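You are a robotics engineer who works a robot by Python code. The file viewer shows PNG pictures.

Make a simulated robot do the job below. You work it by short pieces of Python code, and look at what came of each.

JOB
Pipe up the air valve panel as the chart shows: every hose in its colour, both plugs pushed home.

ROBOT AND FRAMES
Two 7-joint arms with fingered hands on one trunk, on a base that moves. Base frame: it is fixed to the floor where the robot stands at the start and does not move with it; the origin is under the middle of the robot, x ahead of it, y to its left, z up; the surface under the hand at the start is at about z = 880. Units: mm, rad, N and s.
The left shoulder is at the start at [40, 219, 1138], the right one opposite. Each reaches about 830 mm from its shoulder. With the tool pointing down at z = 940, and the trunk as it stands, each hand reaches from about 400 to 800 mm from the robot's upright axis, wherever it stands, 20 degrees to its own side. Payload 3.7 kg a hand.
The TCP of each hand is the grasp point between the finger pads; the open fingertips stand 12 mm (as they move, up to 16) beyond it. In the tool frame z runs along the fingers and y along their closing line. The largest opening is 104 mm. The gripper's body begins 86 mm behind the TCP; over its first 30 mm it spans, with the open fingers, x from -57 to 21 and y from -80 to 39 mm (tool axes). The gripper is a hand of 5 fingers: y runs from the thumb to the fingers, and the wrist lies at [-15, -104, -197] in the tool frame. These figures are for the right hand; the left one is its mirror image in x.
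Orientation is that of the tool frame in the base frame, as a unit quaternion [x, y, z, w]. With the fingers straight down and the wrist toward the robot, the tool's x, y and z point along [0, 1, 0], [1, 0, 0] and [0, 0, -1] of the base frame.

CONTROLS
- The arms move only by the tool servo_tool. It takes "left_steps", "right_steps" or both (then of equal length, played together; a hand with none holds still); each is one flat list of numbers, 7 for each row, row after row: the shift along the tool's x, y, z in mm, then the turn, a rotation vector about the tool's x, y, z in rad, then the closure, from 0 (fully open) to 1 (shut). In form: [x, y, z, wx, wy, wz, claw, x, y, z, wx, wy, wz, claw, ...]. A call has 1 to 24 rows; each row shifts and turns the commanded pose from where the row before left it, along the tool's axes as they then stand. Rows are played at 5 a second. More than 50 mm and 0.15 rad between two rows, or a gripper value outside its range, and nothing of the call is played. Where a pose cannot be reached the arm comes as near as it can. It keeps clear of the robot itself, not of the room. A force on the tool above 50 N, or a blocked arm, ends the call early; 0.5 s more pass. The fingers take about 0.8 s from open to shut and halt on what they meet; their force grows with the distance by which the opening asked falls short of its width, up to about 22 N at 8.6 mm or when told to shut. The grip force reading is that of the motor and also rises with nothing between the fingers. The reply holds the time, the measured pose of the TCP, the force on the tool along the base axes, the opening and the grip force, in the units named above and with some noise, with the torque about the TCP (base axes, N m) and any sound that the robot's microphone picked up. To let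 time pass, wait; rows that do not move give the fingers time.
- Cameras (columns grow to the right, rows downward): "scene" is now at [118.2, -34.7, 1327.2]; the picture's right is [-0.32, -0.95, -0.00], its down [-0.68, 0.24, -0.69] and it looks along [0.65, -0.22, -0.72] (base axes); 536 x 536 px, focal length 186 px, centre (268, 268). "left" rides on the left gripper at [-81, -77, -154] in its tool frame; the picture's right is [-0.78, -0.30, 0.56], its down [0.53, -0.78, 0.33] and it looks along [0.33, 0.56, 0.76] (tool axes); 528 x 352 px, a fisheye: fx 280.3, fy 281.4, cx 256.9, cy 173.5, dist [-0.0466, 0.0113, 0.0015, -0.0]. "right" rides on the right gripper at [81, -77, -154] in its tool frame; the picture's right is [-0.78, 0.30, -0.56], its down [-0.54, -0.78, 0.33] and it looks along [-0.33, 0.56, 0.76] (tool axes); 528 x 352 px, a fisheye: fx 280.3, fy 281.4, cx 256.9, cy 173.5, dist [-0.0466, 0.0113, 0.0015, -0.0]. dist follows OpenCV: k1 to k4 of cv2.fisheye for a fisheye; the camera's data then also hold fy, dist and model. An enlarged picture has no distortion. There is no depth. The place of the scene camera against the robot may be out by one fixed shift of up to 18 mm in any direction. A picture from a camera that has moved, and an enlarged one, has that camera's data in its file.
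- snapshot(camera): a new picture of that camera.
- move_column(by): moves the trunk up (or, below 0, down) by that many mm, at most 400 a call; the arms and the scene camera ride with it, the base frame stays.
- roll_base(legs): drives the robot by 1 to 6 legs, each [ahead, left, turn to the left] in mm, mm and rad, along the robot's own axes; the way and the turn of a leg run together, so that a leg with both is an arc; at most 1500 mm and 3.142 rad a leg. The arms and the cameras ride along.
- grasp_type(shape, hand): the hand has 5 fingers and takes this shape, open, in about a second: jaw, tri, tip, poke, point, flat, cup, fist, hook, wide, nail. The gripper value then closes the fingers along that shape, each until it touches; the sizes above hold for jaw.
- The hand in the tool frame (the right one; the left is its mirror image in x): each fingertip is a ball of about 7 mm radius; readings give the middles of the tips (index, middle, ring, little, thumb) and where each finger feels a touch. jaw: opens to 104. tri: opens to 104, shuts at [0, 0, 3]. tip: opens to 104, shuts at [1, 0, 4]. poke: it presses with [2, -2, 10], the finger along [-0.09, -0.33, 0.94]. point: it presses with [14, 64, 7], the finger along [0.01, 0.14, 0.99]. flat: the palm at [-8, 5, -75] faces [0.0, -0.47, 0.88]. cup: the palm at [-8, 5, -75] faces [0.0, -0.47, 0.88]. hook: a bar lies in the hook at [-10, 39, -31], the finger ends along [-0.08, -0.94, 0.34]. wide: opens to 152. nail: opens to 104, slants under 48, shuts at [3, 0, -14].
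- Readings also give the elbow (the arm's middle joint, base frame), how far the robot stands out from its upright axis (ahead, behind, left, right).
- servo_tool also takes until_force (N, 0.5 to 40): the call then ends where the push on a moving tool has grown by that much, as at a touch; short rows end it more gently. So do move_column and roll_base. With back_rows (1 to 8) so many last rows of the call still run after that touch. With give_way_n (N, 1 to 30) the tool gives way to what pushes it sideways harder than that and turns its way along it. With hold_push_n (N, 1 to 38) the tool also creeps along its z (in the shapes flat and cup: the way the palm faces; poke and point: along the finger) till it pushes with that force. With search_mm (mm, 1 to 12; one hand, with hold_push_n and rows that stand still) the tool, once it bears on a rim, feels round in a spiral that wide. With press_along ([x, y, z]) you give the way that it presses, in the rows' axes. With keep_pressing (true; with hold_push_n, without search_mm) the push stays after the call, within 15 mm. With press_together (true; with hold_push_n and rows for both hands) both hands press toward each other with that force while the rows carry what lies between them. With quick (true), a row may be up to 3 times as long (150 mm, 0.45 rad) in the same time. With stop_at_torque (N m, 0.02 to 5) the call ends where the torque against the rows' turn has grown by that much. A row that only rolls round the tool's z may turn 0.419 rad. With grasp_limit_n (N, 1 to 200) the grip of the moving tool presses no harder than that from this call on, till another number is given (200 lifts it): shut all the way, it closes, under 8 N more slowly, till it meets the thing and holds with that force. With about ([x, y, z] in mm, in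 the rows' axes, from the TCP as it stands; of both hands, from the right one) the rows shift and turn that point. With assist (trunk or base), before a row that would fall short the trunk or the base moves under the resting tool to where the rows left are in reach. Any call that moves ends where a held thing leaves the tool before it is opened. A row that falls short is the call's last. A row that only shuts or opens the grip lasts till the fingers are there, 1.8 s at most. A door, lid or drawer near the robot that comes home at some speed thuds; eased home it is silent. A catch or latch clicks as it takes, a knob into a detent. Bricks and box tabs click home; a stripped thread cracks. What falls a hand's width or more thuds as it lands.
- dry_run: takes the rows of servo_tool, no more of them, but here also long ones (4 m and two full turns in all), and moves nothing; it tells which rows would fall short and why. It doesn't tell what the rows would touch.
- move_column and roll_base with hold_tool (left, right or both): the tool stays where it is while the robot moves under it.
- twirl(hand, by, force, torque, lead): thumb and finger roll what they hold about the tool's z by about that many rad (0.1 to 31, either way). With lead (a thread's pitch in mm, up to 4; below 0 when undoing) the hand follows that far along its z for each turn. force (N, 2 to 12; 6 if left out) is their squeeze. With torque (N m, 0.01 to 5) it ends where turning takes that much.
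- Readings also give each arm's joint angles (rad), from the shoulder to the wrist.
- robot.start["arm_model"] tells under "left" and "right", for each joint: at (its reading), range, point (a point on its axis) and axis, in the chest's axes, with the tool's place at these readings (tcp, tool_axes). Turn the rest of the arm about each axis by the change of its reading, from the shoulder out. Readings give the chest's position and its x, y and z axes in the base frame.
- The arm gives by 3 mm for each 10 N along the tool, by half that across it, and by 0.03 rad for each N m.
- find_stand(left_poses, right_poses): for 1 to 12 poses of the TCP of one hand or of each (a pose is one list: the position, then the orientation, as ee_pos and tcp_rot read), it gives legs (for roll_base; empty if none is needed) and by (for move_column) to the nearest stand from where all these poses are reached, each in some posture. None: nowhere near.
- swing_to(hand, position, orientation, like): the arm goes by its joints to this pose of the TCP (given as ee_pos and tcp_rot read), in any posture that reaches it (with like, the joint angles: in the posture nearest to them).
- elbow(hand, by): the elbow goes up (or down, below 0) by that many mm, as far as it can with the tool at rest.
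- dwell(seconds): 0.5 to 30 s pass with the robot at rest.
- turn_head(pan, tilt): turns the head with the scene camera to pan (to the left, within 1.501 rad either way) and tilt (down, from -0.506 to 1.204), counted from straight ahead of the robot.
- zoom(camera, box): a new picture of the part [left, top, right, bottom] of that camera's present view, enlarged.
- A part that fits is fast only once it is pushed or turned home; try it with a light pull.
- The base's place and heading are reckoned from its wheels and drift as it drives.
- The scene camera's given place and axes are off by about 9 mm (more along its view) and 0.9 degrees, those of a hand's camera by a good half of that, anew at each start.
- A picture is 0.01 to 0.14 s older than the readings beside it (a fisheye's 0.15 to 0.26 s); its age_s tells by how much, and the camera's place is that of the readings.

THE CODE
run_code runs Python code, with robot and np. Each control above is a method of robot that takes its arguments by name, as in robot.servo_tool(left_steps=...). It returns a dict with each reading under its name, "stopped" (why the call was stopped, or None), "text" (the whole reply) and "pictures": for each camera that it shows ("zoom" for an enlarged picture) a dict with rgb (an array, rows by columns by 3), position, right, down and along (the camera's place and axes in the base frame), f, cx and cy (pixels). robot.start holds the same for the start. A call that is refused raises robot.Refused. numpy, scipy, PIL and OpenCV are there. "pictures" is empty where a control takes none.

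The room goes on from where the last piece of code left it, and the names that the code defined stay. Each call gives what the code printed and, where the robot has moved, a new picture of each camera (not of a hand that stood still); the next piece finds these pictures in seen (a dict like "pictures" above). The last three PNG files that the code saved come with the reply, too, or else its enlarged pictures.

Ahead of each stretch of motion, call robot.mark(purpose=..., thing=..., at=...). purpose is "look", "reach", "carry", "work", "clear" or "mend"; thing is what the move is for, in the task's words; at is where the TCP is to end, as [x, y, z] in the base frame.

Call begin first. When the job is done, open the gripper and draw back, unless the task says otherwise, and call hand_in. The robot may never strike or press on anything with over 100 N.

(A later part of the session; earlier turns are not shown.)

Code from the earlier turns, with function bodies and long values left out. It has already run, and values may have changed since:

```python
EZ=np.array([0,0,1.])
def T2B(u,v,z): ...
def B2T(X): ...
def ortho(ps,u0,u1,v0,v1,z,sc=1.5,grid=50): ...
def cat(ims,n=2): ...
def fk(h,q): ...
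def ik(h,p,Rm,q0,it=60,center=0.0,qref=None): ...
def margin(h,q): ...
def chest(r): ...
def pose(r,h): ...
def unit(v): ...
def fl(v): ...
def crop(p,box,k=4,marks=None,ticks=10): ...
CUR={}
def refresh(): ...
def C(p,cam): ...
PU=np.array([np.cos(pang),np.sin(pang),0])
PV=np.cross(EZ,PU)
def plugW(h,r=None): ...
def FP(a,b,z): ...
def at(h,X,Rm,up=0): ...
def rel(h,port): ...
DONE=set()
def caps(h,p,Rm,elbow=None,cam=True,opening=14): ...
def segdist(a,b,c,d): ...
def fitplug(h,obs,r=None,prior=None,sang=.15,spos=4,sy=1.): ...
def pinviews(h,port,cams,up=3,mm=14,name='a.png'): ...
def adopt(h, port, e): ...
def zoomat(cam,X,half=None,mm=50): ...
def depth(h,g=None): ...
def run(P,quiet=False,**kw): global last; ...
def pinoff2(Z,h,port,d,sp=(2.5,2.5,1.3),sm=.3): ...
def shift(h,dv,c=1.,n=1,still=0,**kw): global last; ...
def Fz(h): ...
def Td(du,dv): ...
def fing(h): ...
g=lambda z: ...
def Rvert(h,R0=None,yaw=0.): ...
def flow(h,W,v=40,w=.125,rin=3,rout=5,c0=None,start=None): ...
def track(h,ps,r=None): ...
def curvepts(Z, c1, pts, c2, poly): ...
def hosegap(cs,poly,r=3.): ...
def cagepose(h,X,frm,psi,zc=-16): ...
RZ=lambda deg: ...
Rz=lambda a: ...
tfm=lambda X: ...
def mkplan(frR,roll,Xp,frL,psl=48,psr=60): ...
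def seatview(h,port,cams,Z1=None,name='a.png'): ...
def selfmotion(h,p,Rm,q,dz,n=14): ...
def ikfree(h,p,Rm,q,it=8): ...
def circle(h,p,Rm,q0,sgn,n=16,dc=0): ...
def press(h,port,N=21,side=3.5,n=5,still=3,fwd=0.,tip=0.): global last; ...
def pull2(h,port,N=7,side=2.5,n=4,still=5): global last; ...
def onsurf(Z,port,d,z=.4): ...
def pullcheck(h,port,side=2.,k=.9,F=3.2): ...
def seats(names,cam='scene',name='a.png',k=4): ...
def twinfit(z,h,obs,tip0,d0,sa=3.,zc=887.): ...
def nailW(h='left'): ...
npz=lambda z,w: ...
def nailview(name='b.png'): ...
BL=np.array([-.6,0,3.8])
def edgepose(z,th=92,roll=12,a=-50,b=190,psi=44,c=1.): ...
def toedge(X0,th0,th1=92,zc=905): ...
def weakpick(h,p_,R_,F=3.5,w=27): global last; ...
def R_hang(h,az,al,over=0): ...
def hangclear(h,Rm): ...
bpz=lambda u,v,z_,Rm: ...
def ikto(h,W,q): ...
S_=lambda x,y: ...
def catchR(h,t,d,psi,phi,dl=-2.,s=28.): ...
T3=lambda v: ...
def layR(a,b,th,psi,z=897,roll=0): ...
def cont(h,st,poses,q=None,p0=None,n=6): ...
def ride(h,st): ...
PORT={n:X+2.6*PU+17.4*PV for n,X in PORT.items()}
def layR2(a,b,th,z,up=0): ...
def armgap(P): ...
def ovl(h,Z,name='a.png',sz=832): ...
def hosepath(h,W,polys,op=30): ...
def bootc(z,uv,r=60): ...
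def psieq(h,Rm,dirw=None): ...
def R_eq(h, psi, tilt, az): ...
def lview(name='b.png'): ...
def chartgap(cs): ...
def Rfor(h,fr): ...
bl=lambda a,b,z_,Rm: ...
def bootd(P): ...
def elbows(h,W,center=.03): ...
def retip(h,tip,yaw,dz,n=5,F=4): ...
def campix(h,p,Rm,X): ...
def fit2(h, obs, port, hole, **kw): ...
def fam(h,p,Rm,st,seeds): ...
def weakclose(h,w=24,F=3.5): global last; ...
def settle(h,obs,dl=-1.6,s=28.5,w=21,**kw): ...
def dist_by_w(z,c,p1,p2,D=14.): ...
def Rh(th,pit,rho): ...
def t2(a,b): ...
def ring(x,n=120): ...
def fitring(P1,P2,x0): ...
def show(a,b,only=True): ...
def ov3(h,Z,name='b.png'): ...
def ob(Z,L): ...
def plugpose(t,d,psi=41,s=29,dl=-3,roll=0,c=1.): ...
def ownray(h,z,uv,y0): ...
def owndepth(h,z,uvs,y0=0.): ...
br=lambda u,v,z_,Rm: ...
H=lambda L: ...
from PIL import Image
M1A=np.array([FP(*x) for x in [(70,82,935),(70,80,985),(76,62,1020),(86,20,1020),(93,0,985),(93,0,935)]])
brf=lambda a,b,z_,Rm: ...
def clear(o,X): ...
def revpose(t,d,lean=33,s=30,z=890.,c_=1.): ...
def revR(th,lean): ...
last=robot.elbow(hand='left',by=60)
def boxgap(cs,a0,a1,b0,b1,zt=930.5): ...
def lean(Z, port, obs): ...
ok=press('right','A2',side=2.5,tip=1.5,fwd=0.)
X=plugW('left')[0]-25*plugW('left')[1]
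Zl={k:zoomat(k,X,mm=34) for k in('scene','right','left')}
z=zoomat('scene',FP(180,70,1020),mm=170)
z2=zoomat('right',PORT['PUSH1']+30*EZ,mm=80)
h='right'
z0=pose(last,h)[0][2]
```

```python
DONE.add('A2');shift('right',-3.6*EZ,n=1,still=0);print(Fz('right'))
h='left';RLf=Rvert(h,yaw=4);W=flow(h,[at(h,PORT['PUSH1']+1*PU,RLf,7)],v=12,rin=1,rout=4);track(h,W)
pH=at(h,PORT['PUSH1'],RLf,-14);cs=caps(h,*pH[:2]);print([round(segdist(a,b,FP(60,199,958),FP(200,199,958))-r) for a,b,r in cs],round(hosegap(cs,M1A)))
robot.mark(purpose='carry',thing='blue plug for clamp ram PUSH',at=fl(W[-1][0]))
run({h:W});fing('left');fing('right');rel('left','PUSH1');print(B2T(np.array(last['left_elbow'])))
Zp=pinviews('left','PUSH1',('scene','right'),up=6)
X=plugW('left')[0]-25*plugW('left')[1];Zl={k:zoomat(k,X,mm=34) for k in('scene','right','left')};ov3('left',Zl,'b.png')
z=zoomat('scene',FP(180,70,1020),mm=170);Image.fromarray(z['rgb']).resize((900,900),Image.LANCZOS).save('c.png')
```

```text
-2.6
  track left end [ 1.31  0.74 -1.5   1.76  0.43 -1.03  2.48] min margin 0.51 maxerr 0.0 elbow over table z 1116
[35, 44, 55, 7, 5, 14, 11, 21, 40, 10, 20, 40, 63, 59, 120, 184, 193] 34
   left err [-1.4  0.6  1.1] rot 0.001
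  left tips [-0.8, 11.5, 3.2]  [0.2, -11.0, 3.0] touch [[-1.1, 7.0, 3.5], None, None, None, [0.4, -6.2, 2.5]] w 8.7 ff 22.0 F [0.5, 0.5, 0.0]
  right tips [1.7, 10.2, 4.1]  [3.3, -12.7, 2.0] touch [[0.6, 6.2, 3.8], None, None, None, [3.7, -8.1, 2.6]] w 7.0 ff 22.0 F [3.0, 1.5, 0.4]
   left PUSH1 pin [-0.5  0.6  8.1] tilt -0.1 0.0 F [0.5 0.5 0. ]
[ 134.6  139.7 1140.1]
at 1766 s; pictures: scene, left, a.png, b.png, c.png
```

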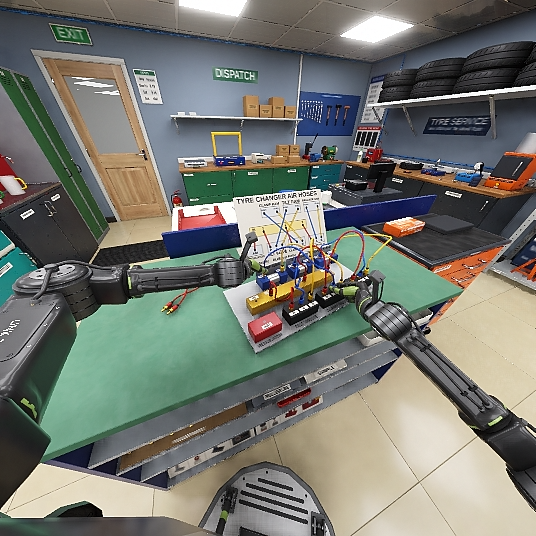

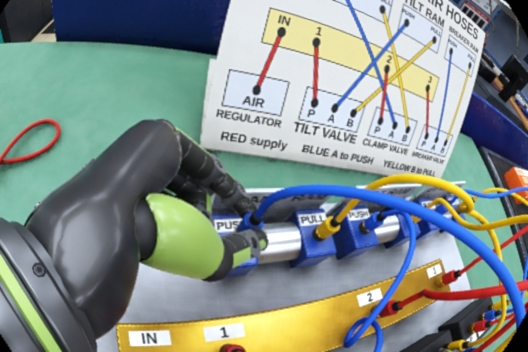

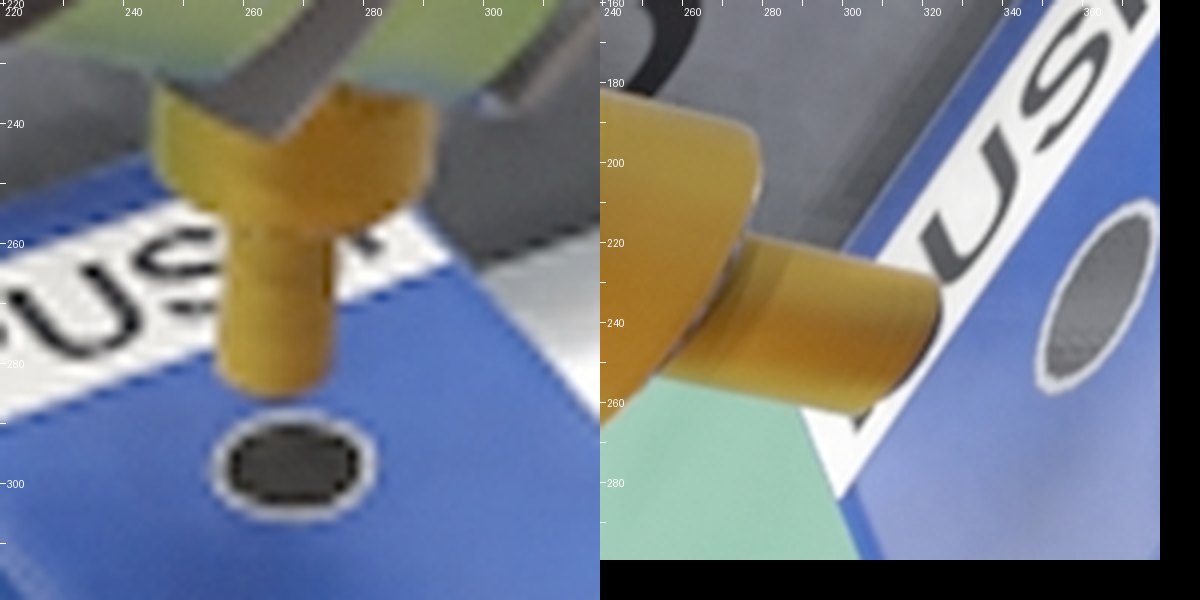

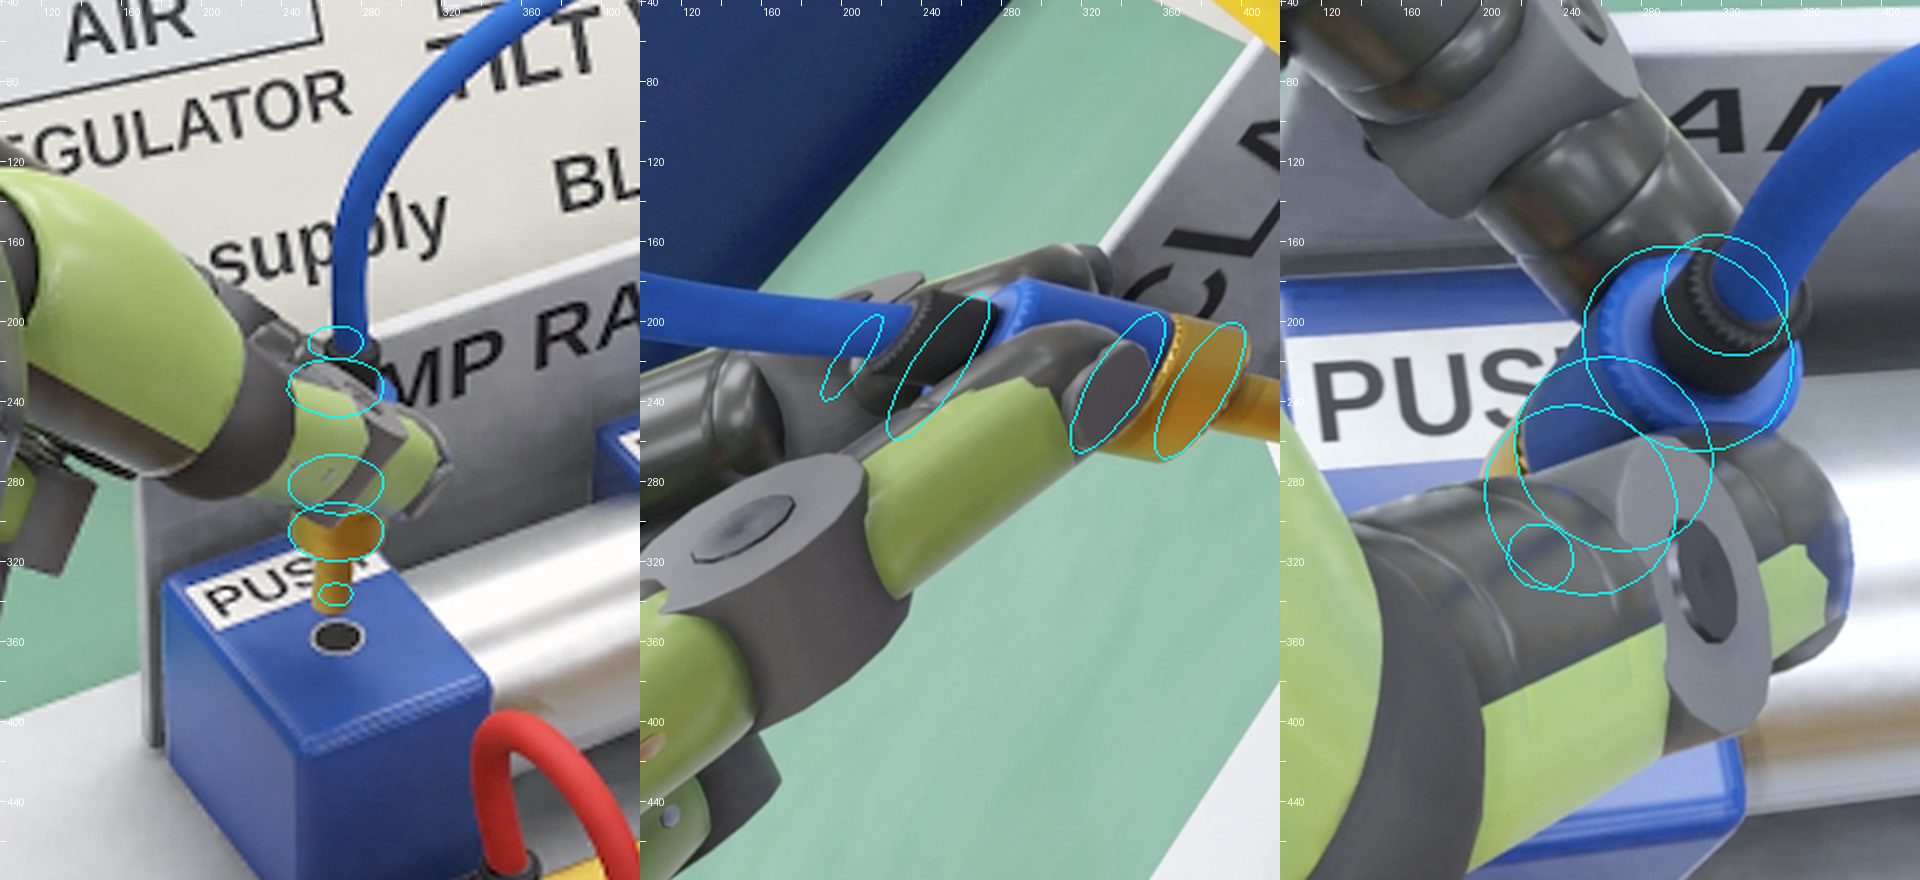

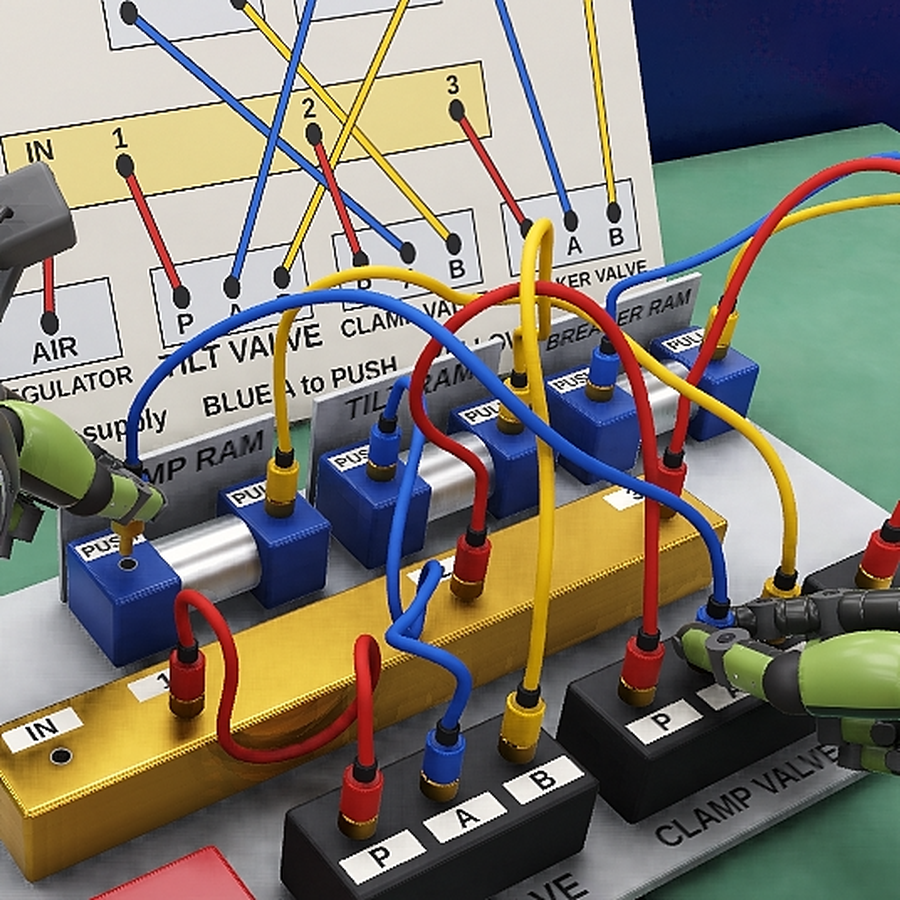

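```python
h='left'
fit2(h,[(Zl['scene'],'scene',0,(266,341)),(Zl['scene'],'scene',47,(275,214)),(Zl['right'],'right',47,(228,209)),(Zl['right'],'right',22.5,(346,230)),(Zl['left'],'left',47,(332,185)),(Zl['left'],'left',40,(309,213))],'PUSH1',{'scene':(268.5,358)},sy=1.5,spos=3,sang=.15)
e=pinoff2(Zp,h,'PUSH1',{'scene':((265.3,280.3),(268.2,297)),'right':((313,246),(364,233.5))},sp=(2.5,2.5,2.5));adopt(h,'PUSH1',e)
R2=Rvert(h);W=flow(h,[at(h,PORT['PUSH1'],R2,2.6)],v=5,w=.05,rin=1,rout=2);track(h,W)
robot.mark(purpose='carry',thing='blue plug for clamp ram PUSH',at=fl(W[-1][0]))
run({h:W});rel(h,'PUSH1');Zp=pinviews('left','PUSH1',('scene','right'),up=2)
```

```text
left tip [27.6  4.1 24.5] centre [3.2 0.7 7.3] y0 0.3 psi 54.8 side 6.5 res/sigma [-0.2  0.6 -0.7  0.4 -0.7 -0.1 -0.4 -1.6  0.4  1.   0.9  0.4]
   left depth offset 0.7 (+ is outward), grip 35.2 from tip, y 0.1
   left PUSH1 pin [-0.5  0.7  6.1] tilt -3.0 0.5 F [0.5 0.5 0. ]
pin offset [-2.1 -2.   8.3] model [-0.5  0.7  6.1] res/sig [-0.6 -1.1  0.9 -0.2 -0.1  0.2 -0.1] sd [0.2 0.5 0.4]
  track left end [ 1.31  0.76 -1.55  1.75  0.38 -0.96  2.58] min margin 0.42 maxerr 0.0 elbow over table z 1120
   left err [ 0.9 -1.   0.4] rot 0.003
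   left PUSH1 pin [ 0.9 -1.1  3. ] tilt 0.1 -0.2 F [ 0.4  0.3 -0.1]
at 1767 s; pictures: scene, left, a.png
```

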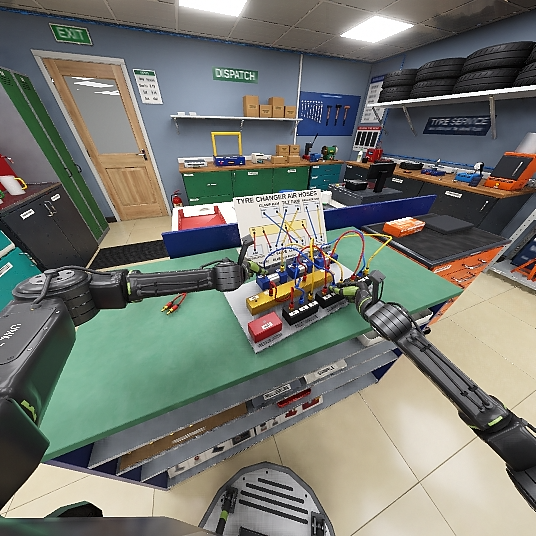

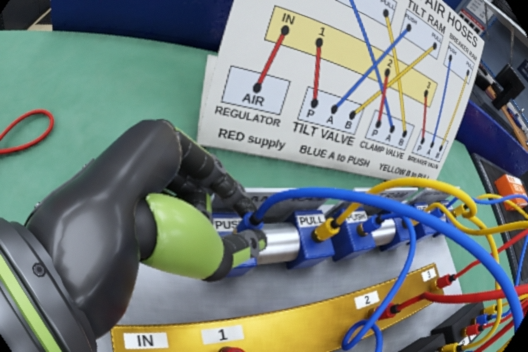

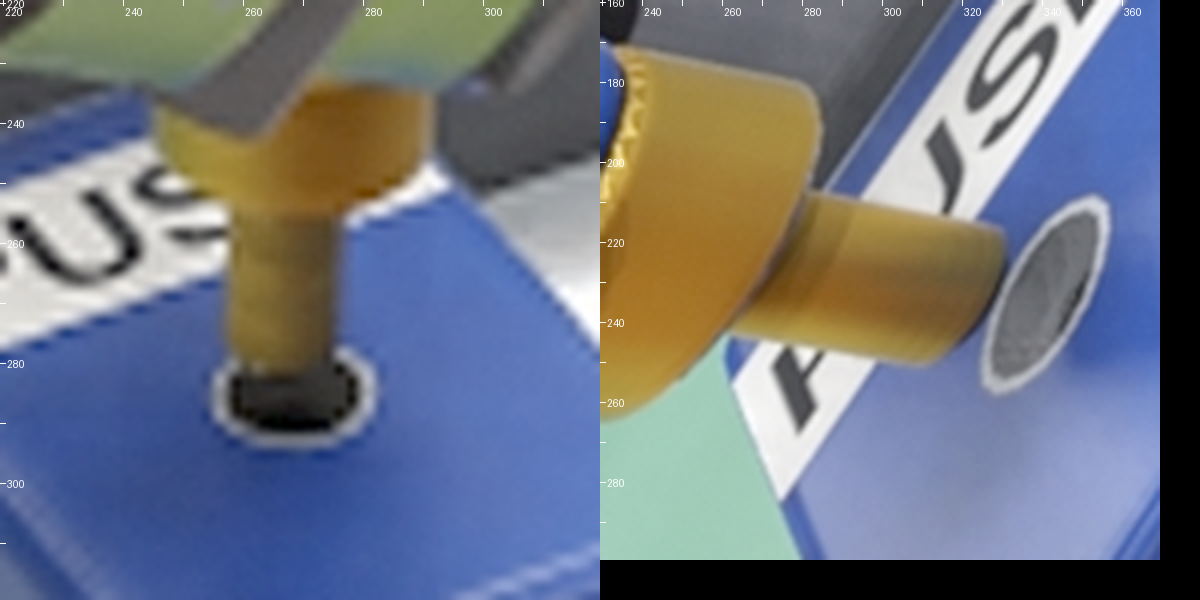

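```python
e=pinoff2(Zp,h,'PUSH1',{'scene':((266.3,276.5),(268.3,285.3)),'right':((319.5,234),(341,233))},sp=(2.5,2.5,2.5));adopt(h,'PUSH1',e)
robot.mark(purpose='work',thing='blue plug into clamp ram PUSH',at=fl(pose(last,h)[0]-17*EZ))
shift(h,-.85*(e[0]*PU+e[1]*PV)-max(0,e[2]-2.3)*EZ,n=1,still=1);rel(h,'PUSH1');shift(h,-10*EZ,n=4,until_force=3);rel(h,'PUSH1');fing(h);Zp=pinviews('left','PUSH1',('scene','right'),up=0)
```

```text
pin offset [-0.6  0.1  3. ] model [ 0.9 -1.1  3. ] res/sig [-0.6  0.5 -0.   0.1 -0.1  0.1  0.1] sd [0.2 0.5 0.4]
   left PUSH1 pin [-1.5  0.6  0.7] tilt -0.1 -0.1 F [0.7 0.4 0.3]
  >> ["stopped in row 4 (left hand): the force on the tool changed by as much as was asked; the commanded pose now lies on the row's line, as far along as the tool got"]
   left PUSH1 pin [ 0.6  0.7 -4.5] tilt -0.0 -0.2 F [0.4 0.2 0.4]
  left tips [-0.8, 11.5, 3.2]  [0.4, -10.8, 2.6] touch [[-1.4, 6.7, 2.7], None, None, None, [-0.2, -6.2, 3.2]] w 8.7 ff 22.2 F [0.4, 0.2, 0.4]
at 1769 s; pictures: scene, left, a.png
```

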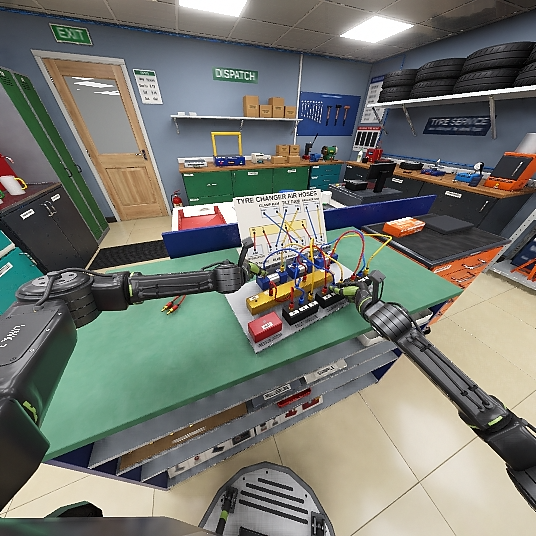

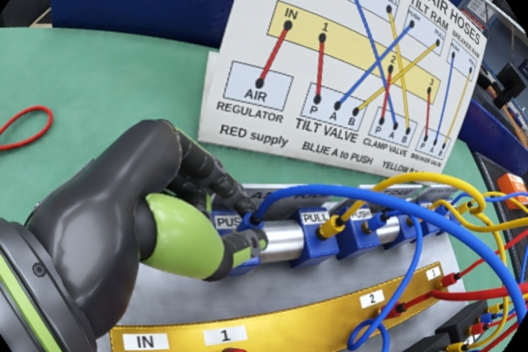

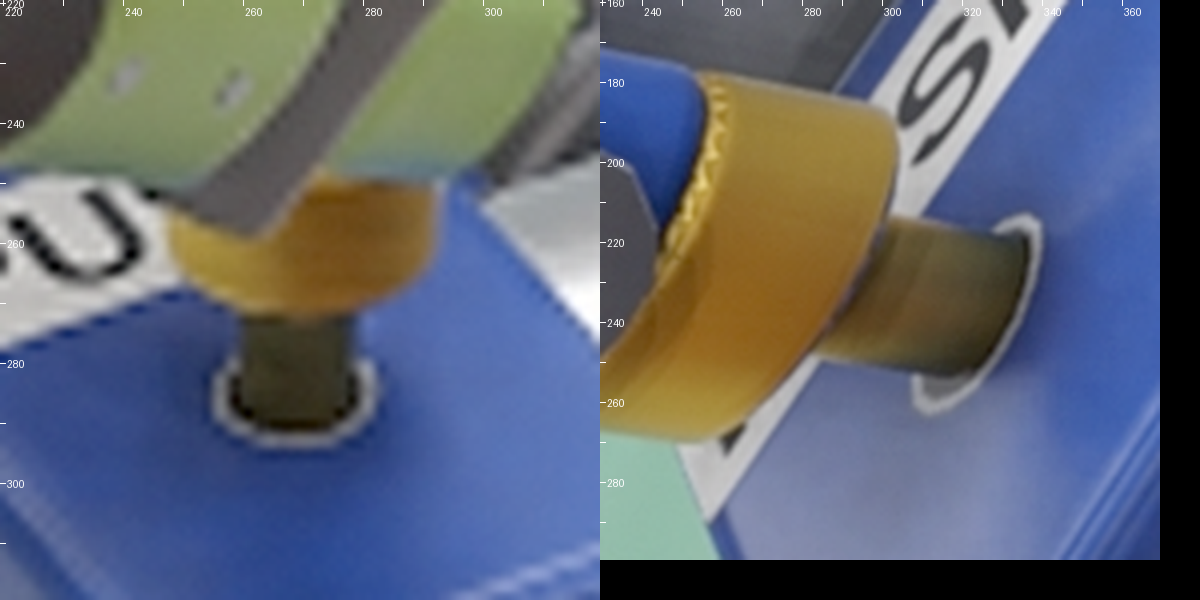

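```python
pp,RR=pose(last,h);cs=caps(h,pp-12*EZ-3*RR[:,1],RR);print([round(segdist(a,b,FP(60,199,958),FP(200,199,958))-r) for a,b,r in cs][3:10],boxgap(cs,70,112,148,190))
ok=press('left','PUSH1',side=3,tip=3,fwd=.3);print(ok);seatview('left','PUSH1',('scene','right','left'))
```

```text
[6, 4, 10, 8, 20, 40, 7] [10, 24, 40, 7, 19, 37, 29, 31, 41, 31, 32, 46, 75, 78, 113, 188, 191]
  >> []
   left PUSH1 pin [ -0.5   1.3 -10.7] tilt -1.7 0.3 F [-1.2  1.6 19.8]
  left tips [-1.7, 10.0, 3.2]  [-1.7, -12.1, 2.9] touch [[-1.3, 7.3, 3.4], None, None, None, [-2.4, -7.4, 3.3]] w 9.0 ff 21.7 F [-1.1, 1.7, 19.8]
False
at 1771 s; pictures: scene, left, a.png
```

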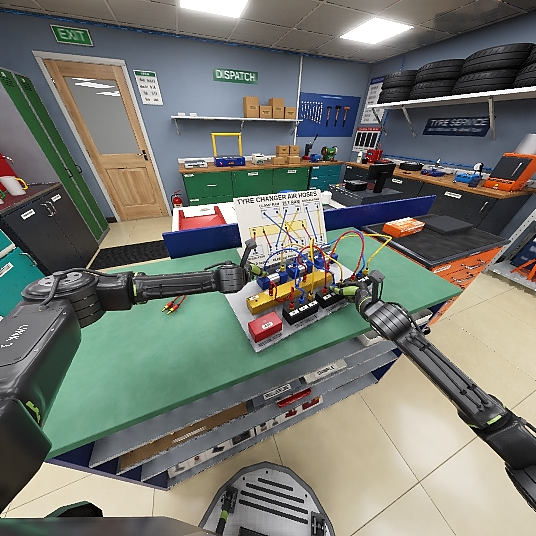

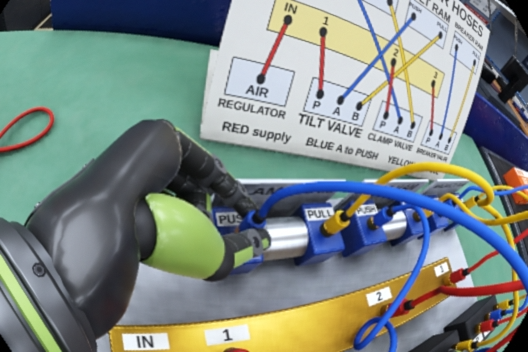

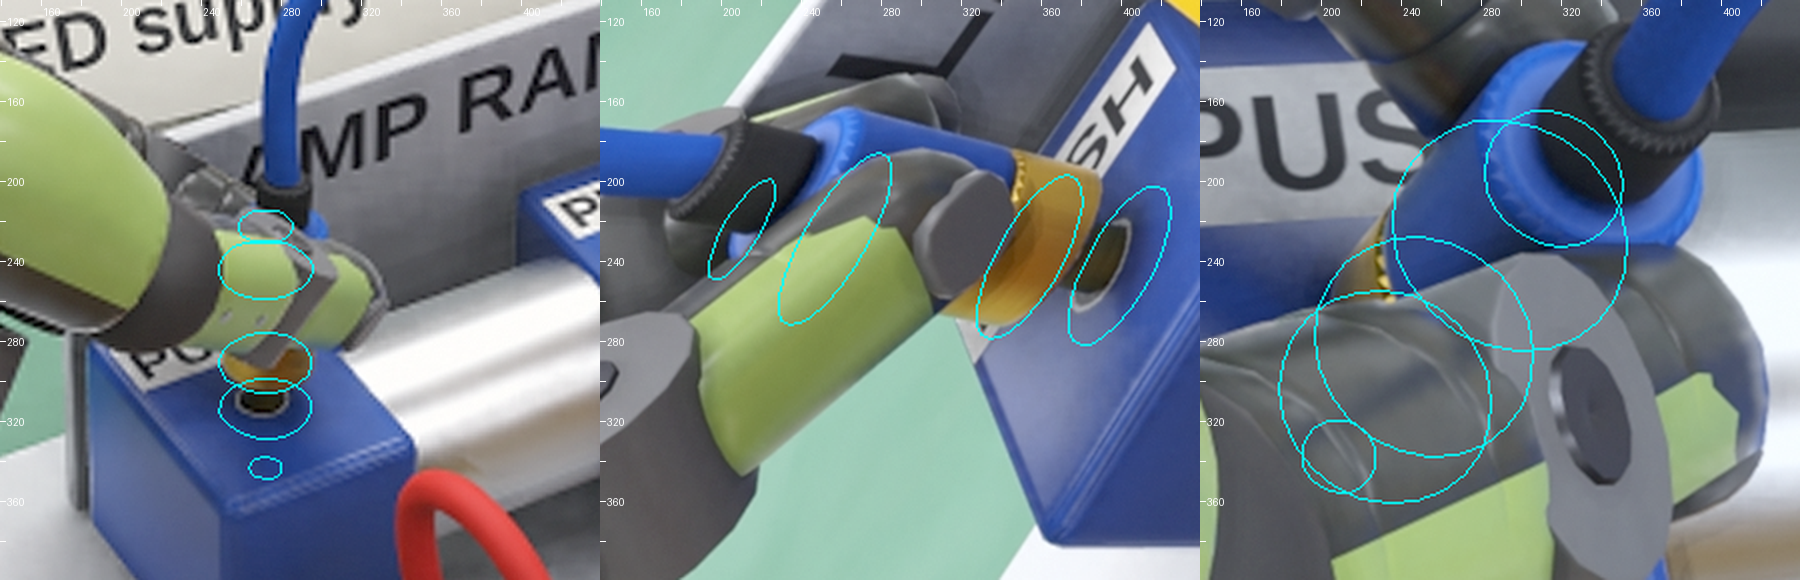

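```python
X=PORT['PUSH1']+20*EZ;Zl={k:zoomat(k,X,mm=34) for k in('scene','right','left')}
cat([crop(g(z),(100,40,440,480),2,ticks=20) for z in Zl.values()],3).save('b.png');print(last.get('left_torque'))
```

```text
[0.07, -0.06, 0.01]
at 1771 s; pictures: none, as the robot has not moved
```

View b.png

```text
The path b.png is not an absolute path, it should start with `/`. Maybe you meant /b.png?
```

```python
cat([crop(g(z),(100,40,440,480),2,ticks=20) for z in Zl.values()],3).save('a.png');import os;print(os.getcwd())
```

```text
/workdir/runs/start0
at 1771 s; pictures: none, as the robot has not moved
```

View /workdir/runs/start0/a.png

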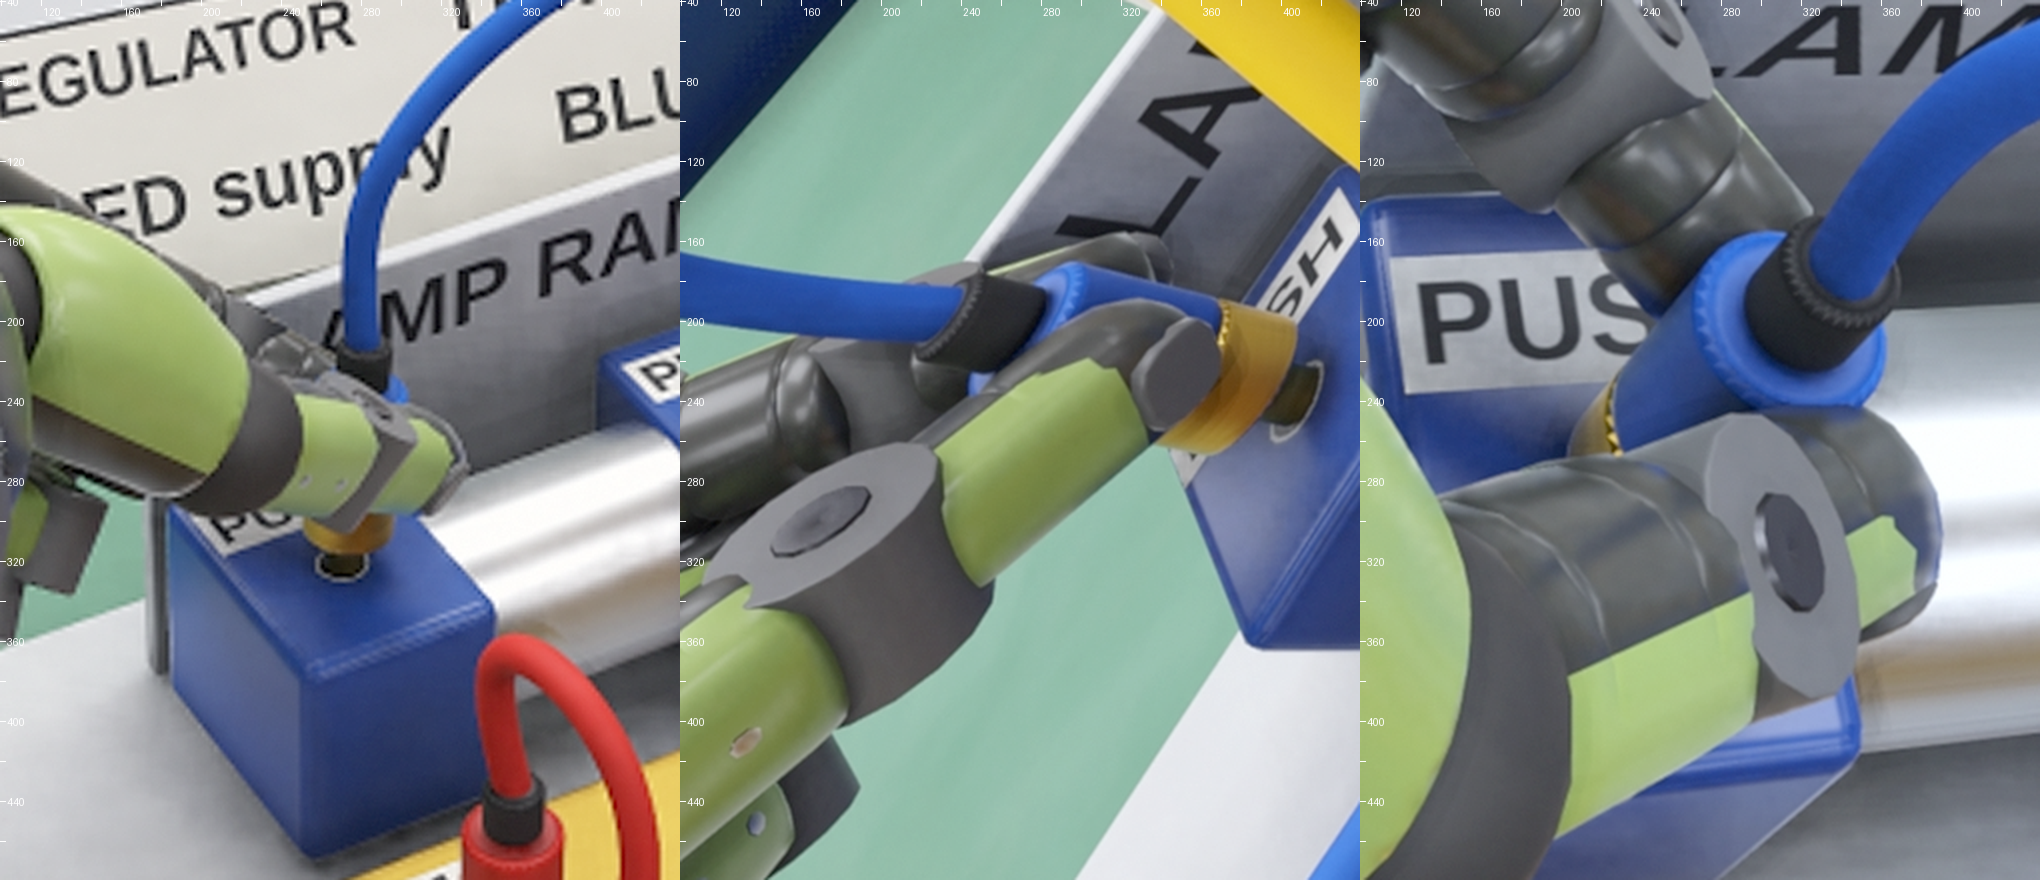

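```python
bt=lean(Zl,'PUSH1',{'scene':((281.5,215),(271.5,321.5)),'right':((230,201),(408,240))});owndepth(h,Zl['left'],[(340,177),(315,201)],y0=-1.0)
```

```text
boot top at [ 3.8  0.6 39.2] [ 0.2 -0.9  0.3  0.6 -1.9]
[1.4, -0.1] [array([-13.5,  -1. ,  -3.5]), array([-7.9, -1. , -1.5])]
at 1771 s; pictures: none, as the robot has not moved
```

```python
ok=press('left','PUSH1',N=22,side=.5,tip=0,fwd=-2.6,n=4,still=4);print(ok);seatview('left','PUSH1',('scene','right','left'))
```

```text
>> ['heard: snap']
   left PUSH1 pin [ -3.1   0.7 -15.8] tilt -1.6 0.3 F [-1.8  1.8 20.1]
  left tips [-1.7, 10.0, 3.2]  [-1.7, -12.1, 2.9] touch [[-1.1, 5.7, 3.2], None, None, None, [-2.6, -7.1, 3.1]] w 9.9 ff 21.8 F [-1.7, 1.9, 20.1]
True
at 1773 s; pictures: scene, left, a.png
```

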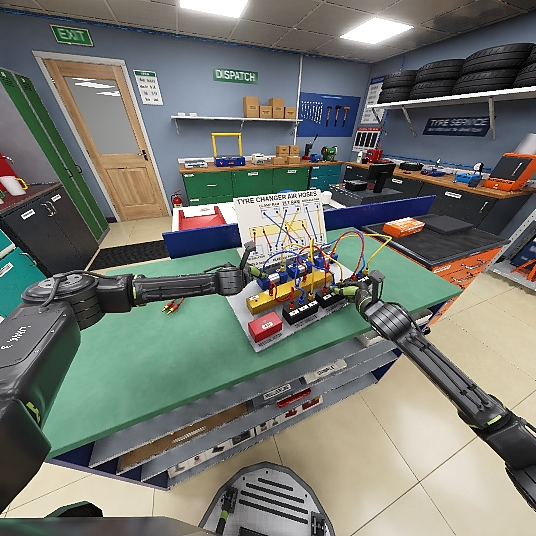

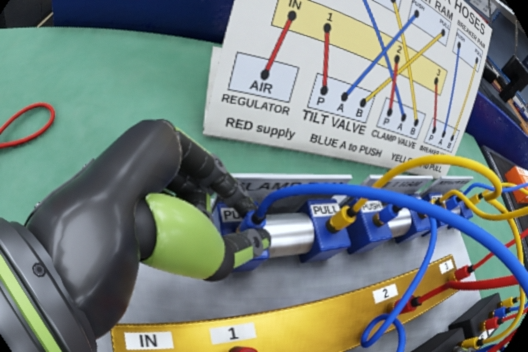

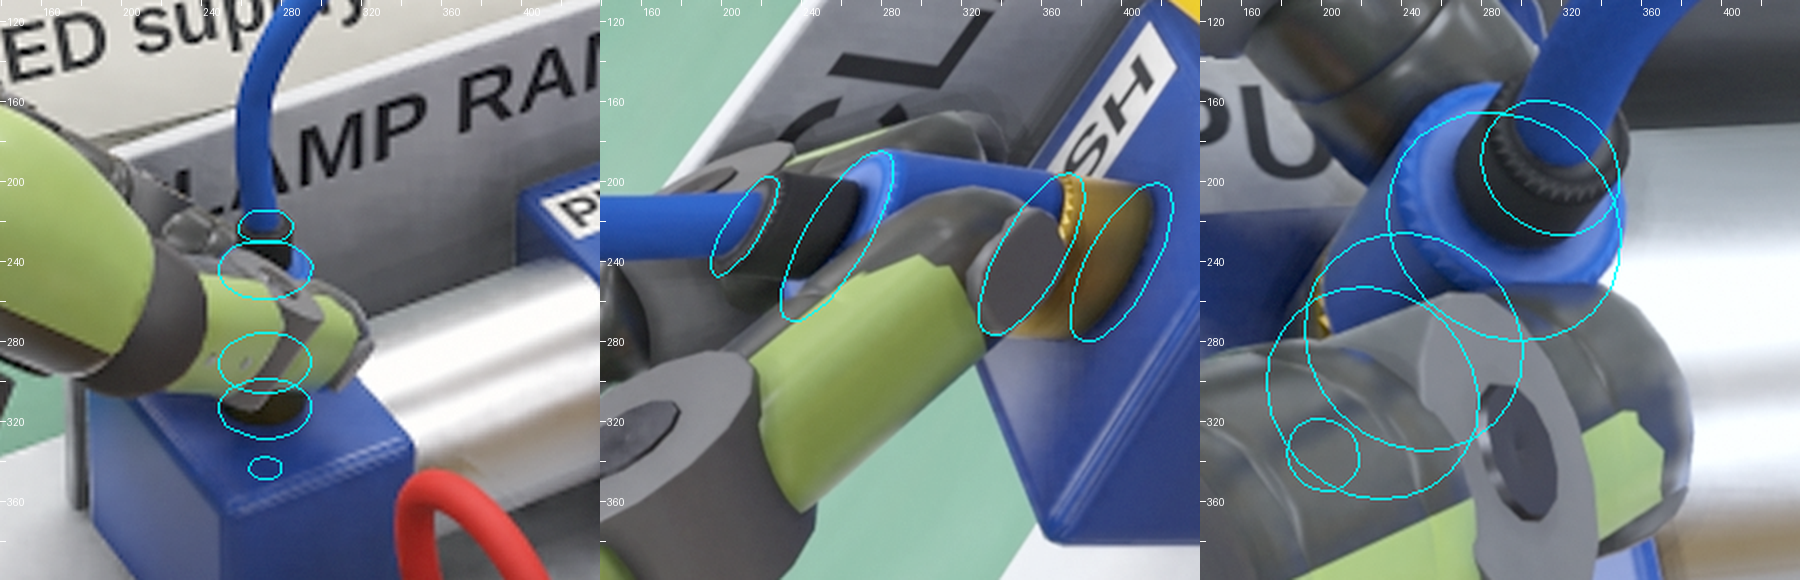

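```python
pullcheck('left','PUSH1',side=1.3,k=.68)
refresh();zs=[zoomat('scene',T2B(u,v,885),mm=110) for u,v in((220,290),(300,400))]
ortho([C(z,'scene') for z in zs],120,420,200,500,887,sc=3).save('b.png')
zs2=[zoomat('left',T2B(u,v,885),mm=110) for u,v in((220,290),(300,400))];zs3=[zoomat('right',T2B(u,v,885),mm=110) for u,v in((220,290),(300,400))]
cat([ortho([C(z,k) for z in zz],120,420,200,500,887,sc=3) for k,zz in(('left',zs2),('right',zs3))],2).save('a.png')
```

```text
pull F 2.8 rise 0.6
  pull F -0.5 rise 1.2
   left PUSH1 pin [ -4.1  -0.6 -14.6] tilt -2.8 -0.3 F [ 2.6  1.7 -1.3]
  left tips [-0.2, 10.0, 2.8]  [0.1, -10.7, 3.2] touch [[-0.6, 7.0, 3.0], None, None, None, [-0.5, -7.0, 3.0]] w 9.6 ff 21.7 F [2.7, 1.5, -1.3]
at 1775 s; pictures: scene, b.png, a.png
```

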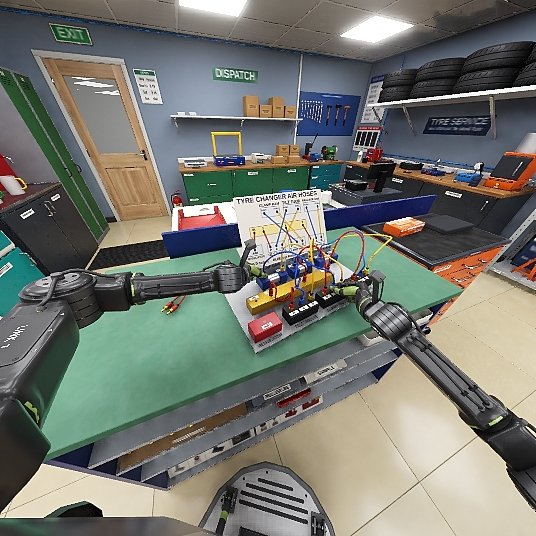

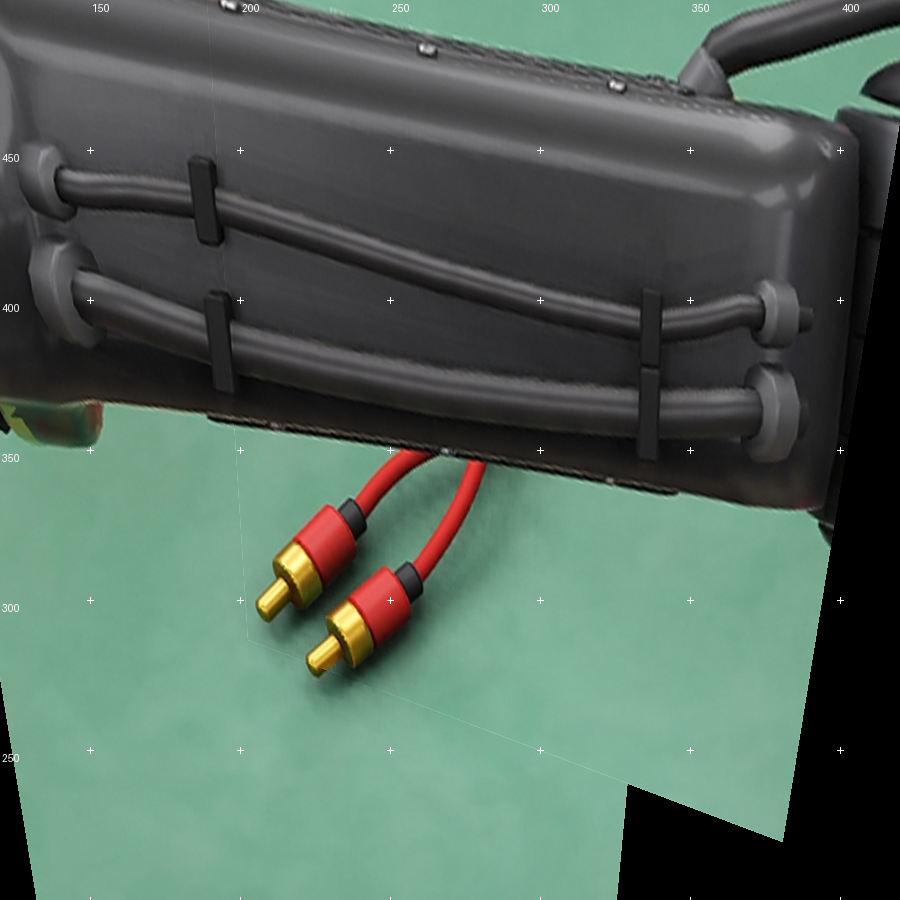

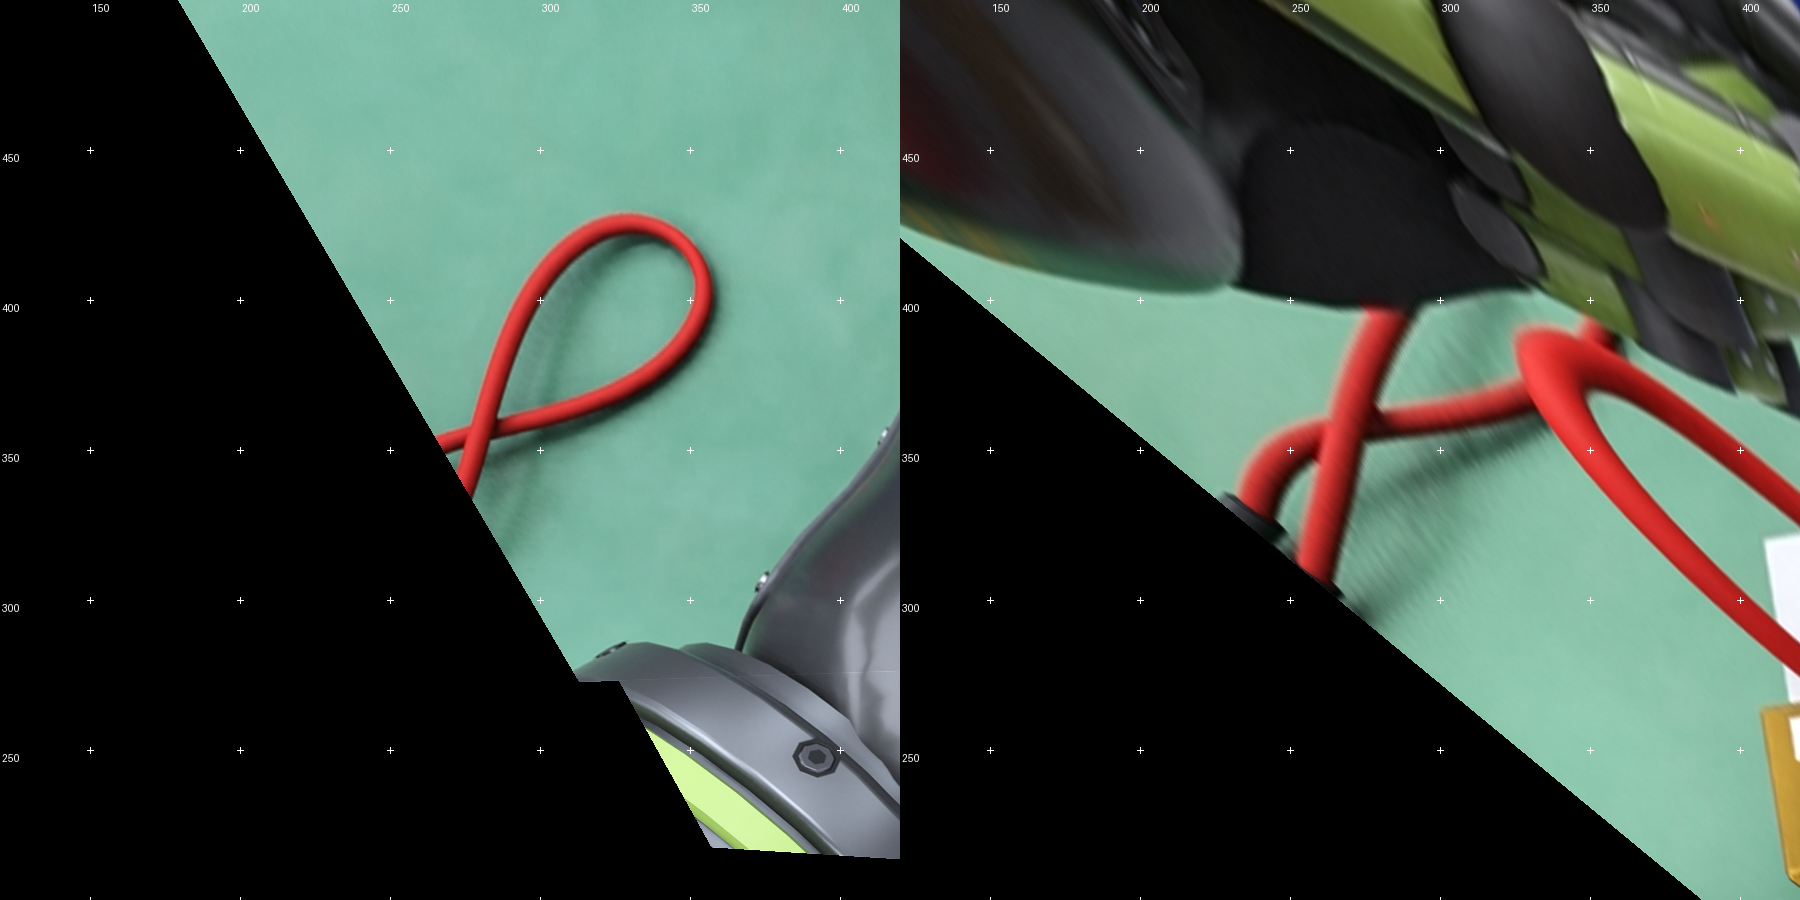

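```python
h='left';z0=pose(last,h)[0][2];shift(h,1.3*EZ+.6*PU,n=1,still=2);print(Fz(h),pose(last,h)[0][2]-z0);rel(h,'PUSH1')
c,Cm=chest(last);print(B2T(c),B2T(np.array(CUR['scene']['position'])))
def hosepose(X,hd,lean):
    d=Td(np.cos(np.radians(hd)),np.sin(np.radians(hd)));y=np.cross(EZ,d);zt=np.sin(np.radians(lean))*d-np.cos(np.radians(lean))*EZ;Rm=np.c_[np.cross(y,zt),y,zt]
    return (np.array(X)-Rm@BL,Rm,1.)
qn=np.array(last['left_joint angles'])
for hd,X in((73,T2B(292,378,891)),(55,T2B(303,402,890))):
  for ln in(10,25,35):
    pk=hosepose(X,hd,ln);q,e,er=ik(h,Cm.T@(pk[0]-c),Cm.T@pk[1],qn,it=120,center=.03);cs=caps(h,*pk[:2],opening=20)
    print(hd,ln,q.round(2),'e %.1f %.3f m %.2f'%(e,er,margin(h,q)),'elbow',B2T(c+Cm@fk(h,q)[2][3]).round(),'wrist',B2T(pk[0]+pk[1]@[15,-104,-197]).round(),'cam',B2T(pk[0]+pk[1]@[-81,-77,-154]).round(),[round(min(a[2],b[2])-r) for a,b,r in cs][6:12])
```

```text
-2.81 0.5606895921980595
   left PUSH1 pin [ -3.3  -1.2 -14.1] tilt -2.9 -0.3 F [ 0.6  1.9 -3.1]
[ 343.5 -319.6 1182.3] [ 392.6 -196.7 1388.1]
73 10 [ 1.4  0.7 -1.6  1.2  0.9 -1.8  2.4] e 0.0 0.000 m 0.26 elbow [ 135.  142. 1139.] wrist [ 377.  300. 1086.] cam [ 381.  405. 1060.] [923, 926, 933, 927, 927, 934]
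73 25 [ 1.3  0.8 -1.5  1.5  0.7 -1.7  2.6] e 0.0 0.000 m 0.28 elbow [ 100.  130. 1114.] wrist [ 363.  253. 1066.] cam [ 367.  361. 1068.] [917, 916, 919, 921, 916, 918]
73 35 [ 1.1  0.9 -1.4  1.6  0.5 -1.7  2.8] e 0.0 0.000 m 0.26 elbow [  84.  120. 1092.] wrist [ 354.  225. 1047.] cam [ 358.  332. 1066.] [912, 908, 906, 915, 908, 905]
55 10 [ 1.4  0.8 -1.6  1.3  0.8 -1.6  2.1] e 0.0 0.000 m 0.45 elbow [ 121.  139. 1140.] wrist [ 359.  301. 1085.] cam [ 396.  400. 1059.] [922, 925, 932, 926, 926, 933]
55 25 [ 1.2  0.9 -1.5  1.5  0.6 -1.5  2.4] e 0.0 0.000 m 0.54 elbow [  77.  124. 1118.] wrist [ 331.  261. 1065.] cam [ 370.  363. 1067.] [916, 915, 918, 920, 915, 917]
55 35 [ 1.1  1.  -1.4  1.6  0.4 -1.4  2.5] e 0.0 0.000 m 0.48 elbow [  56.  112. 1102.] wrist [ 315.  238. 1046.] cam [ 352.  338. 1065.] [911, 907, 905, 914, 907, 904]
at 1775 s; pictures: scene
```

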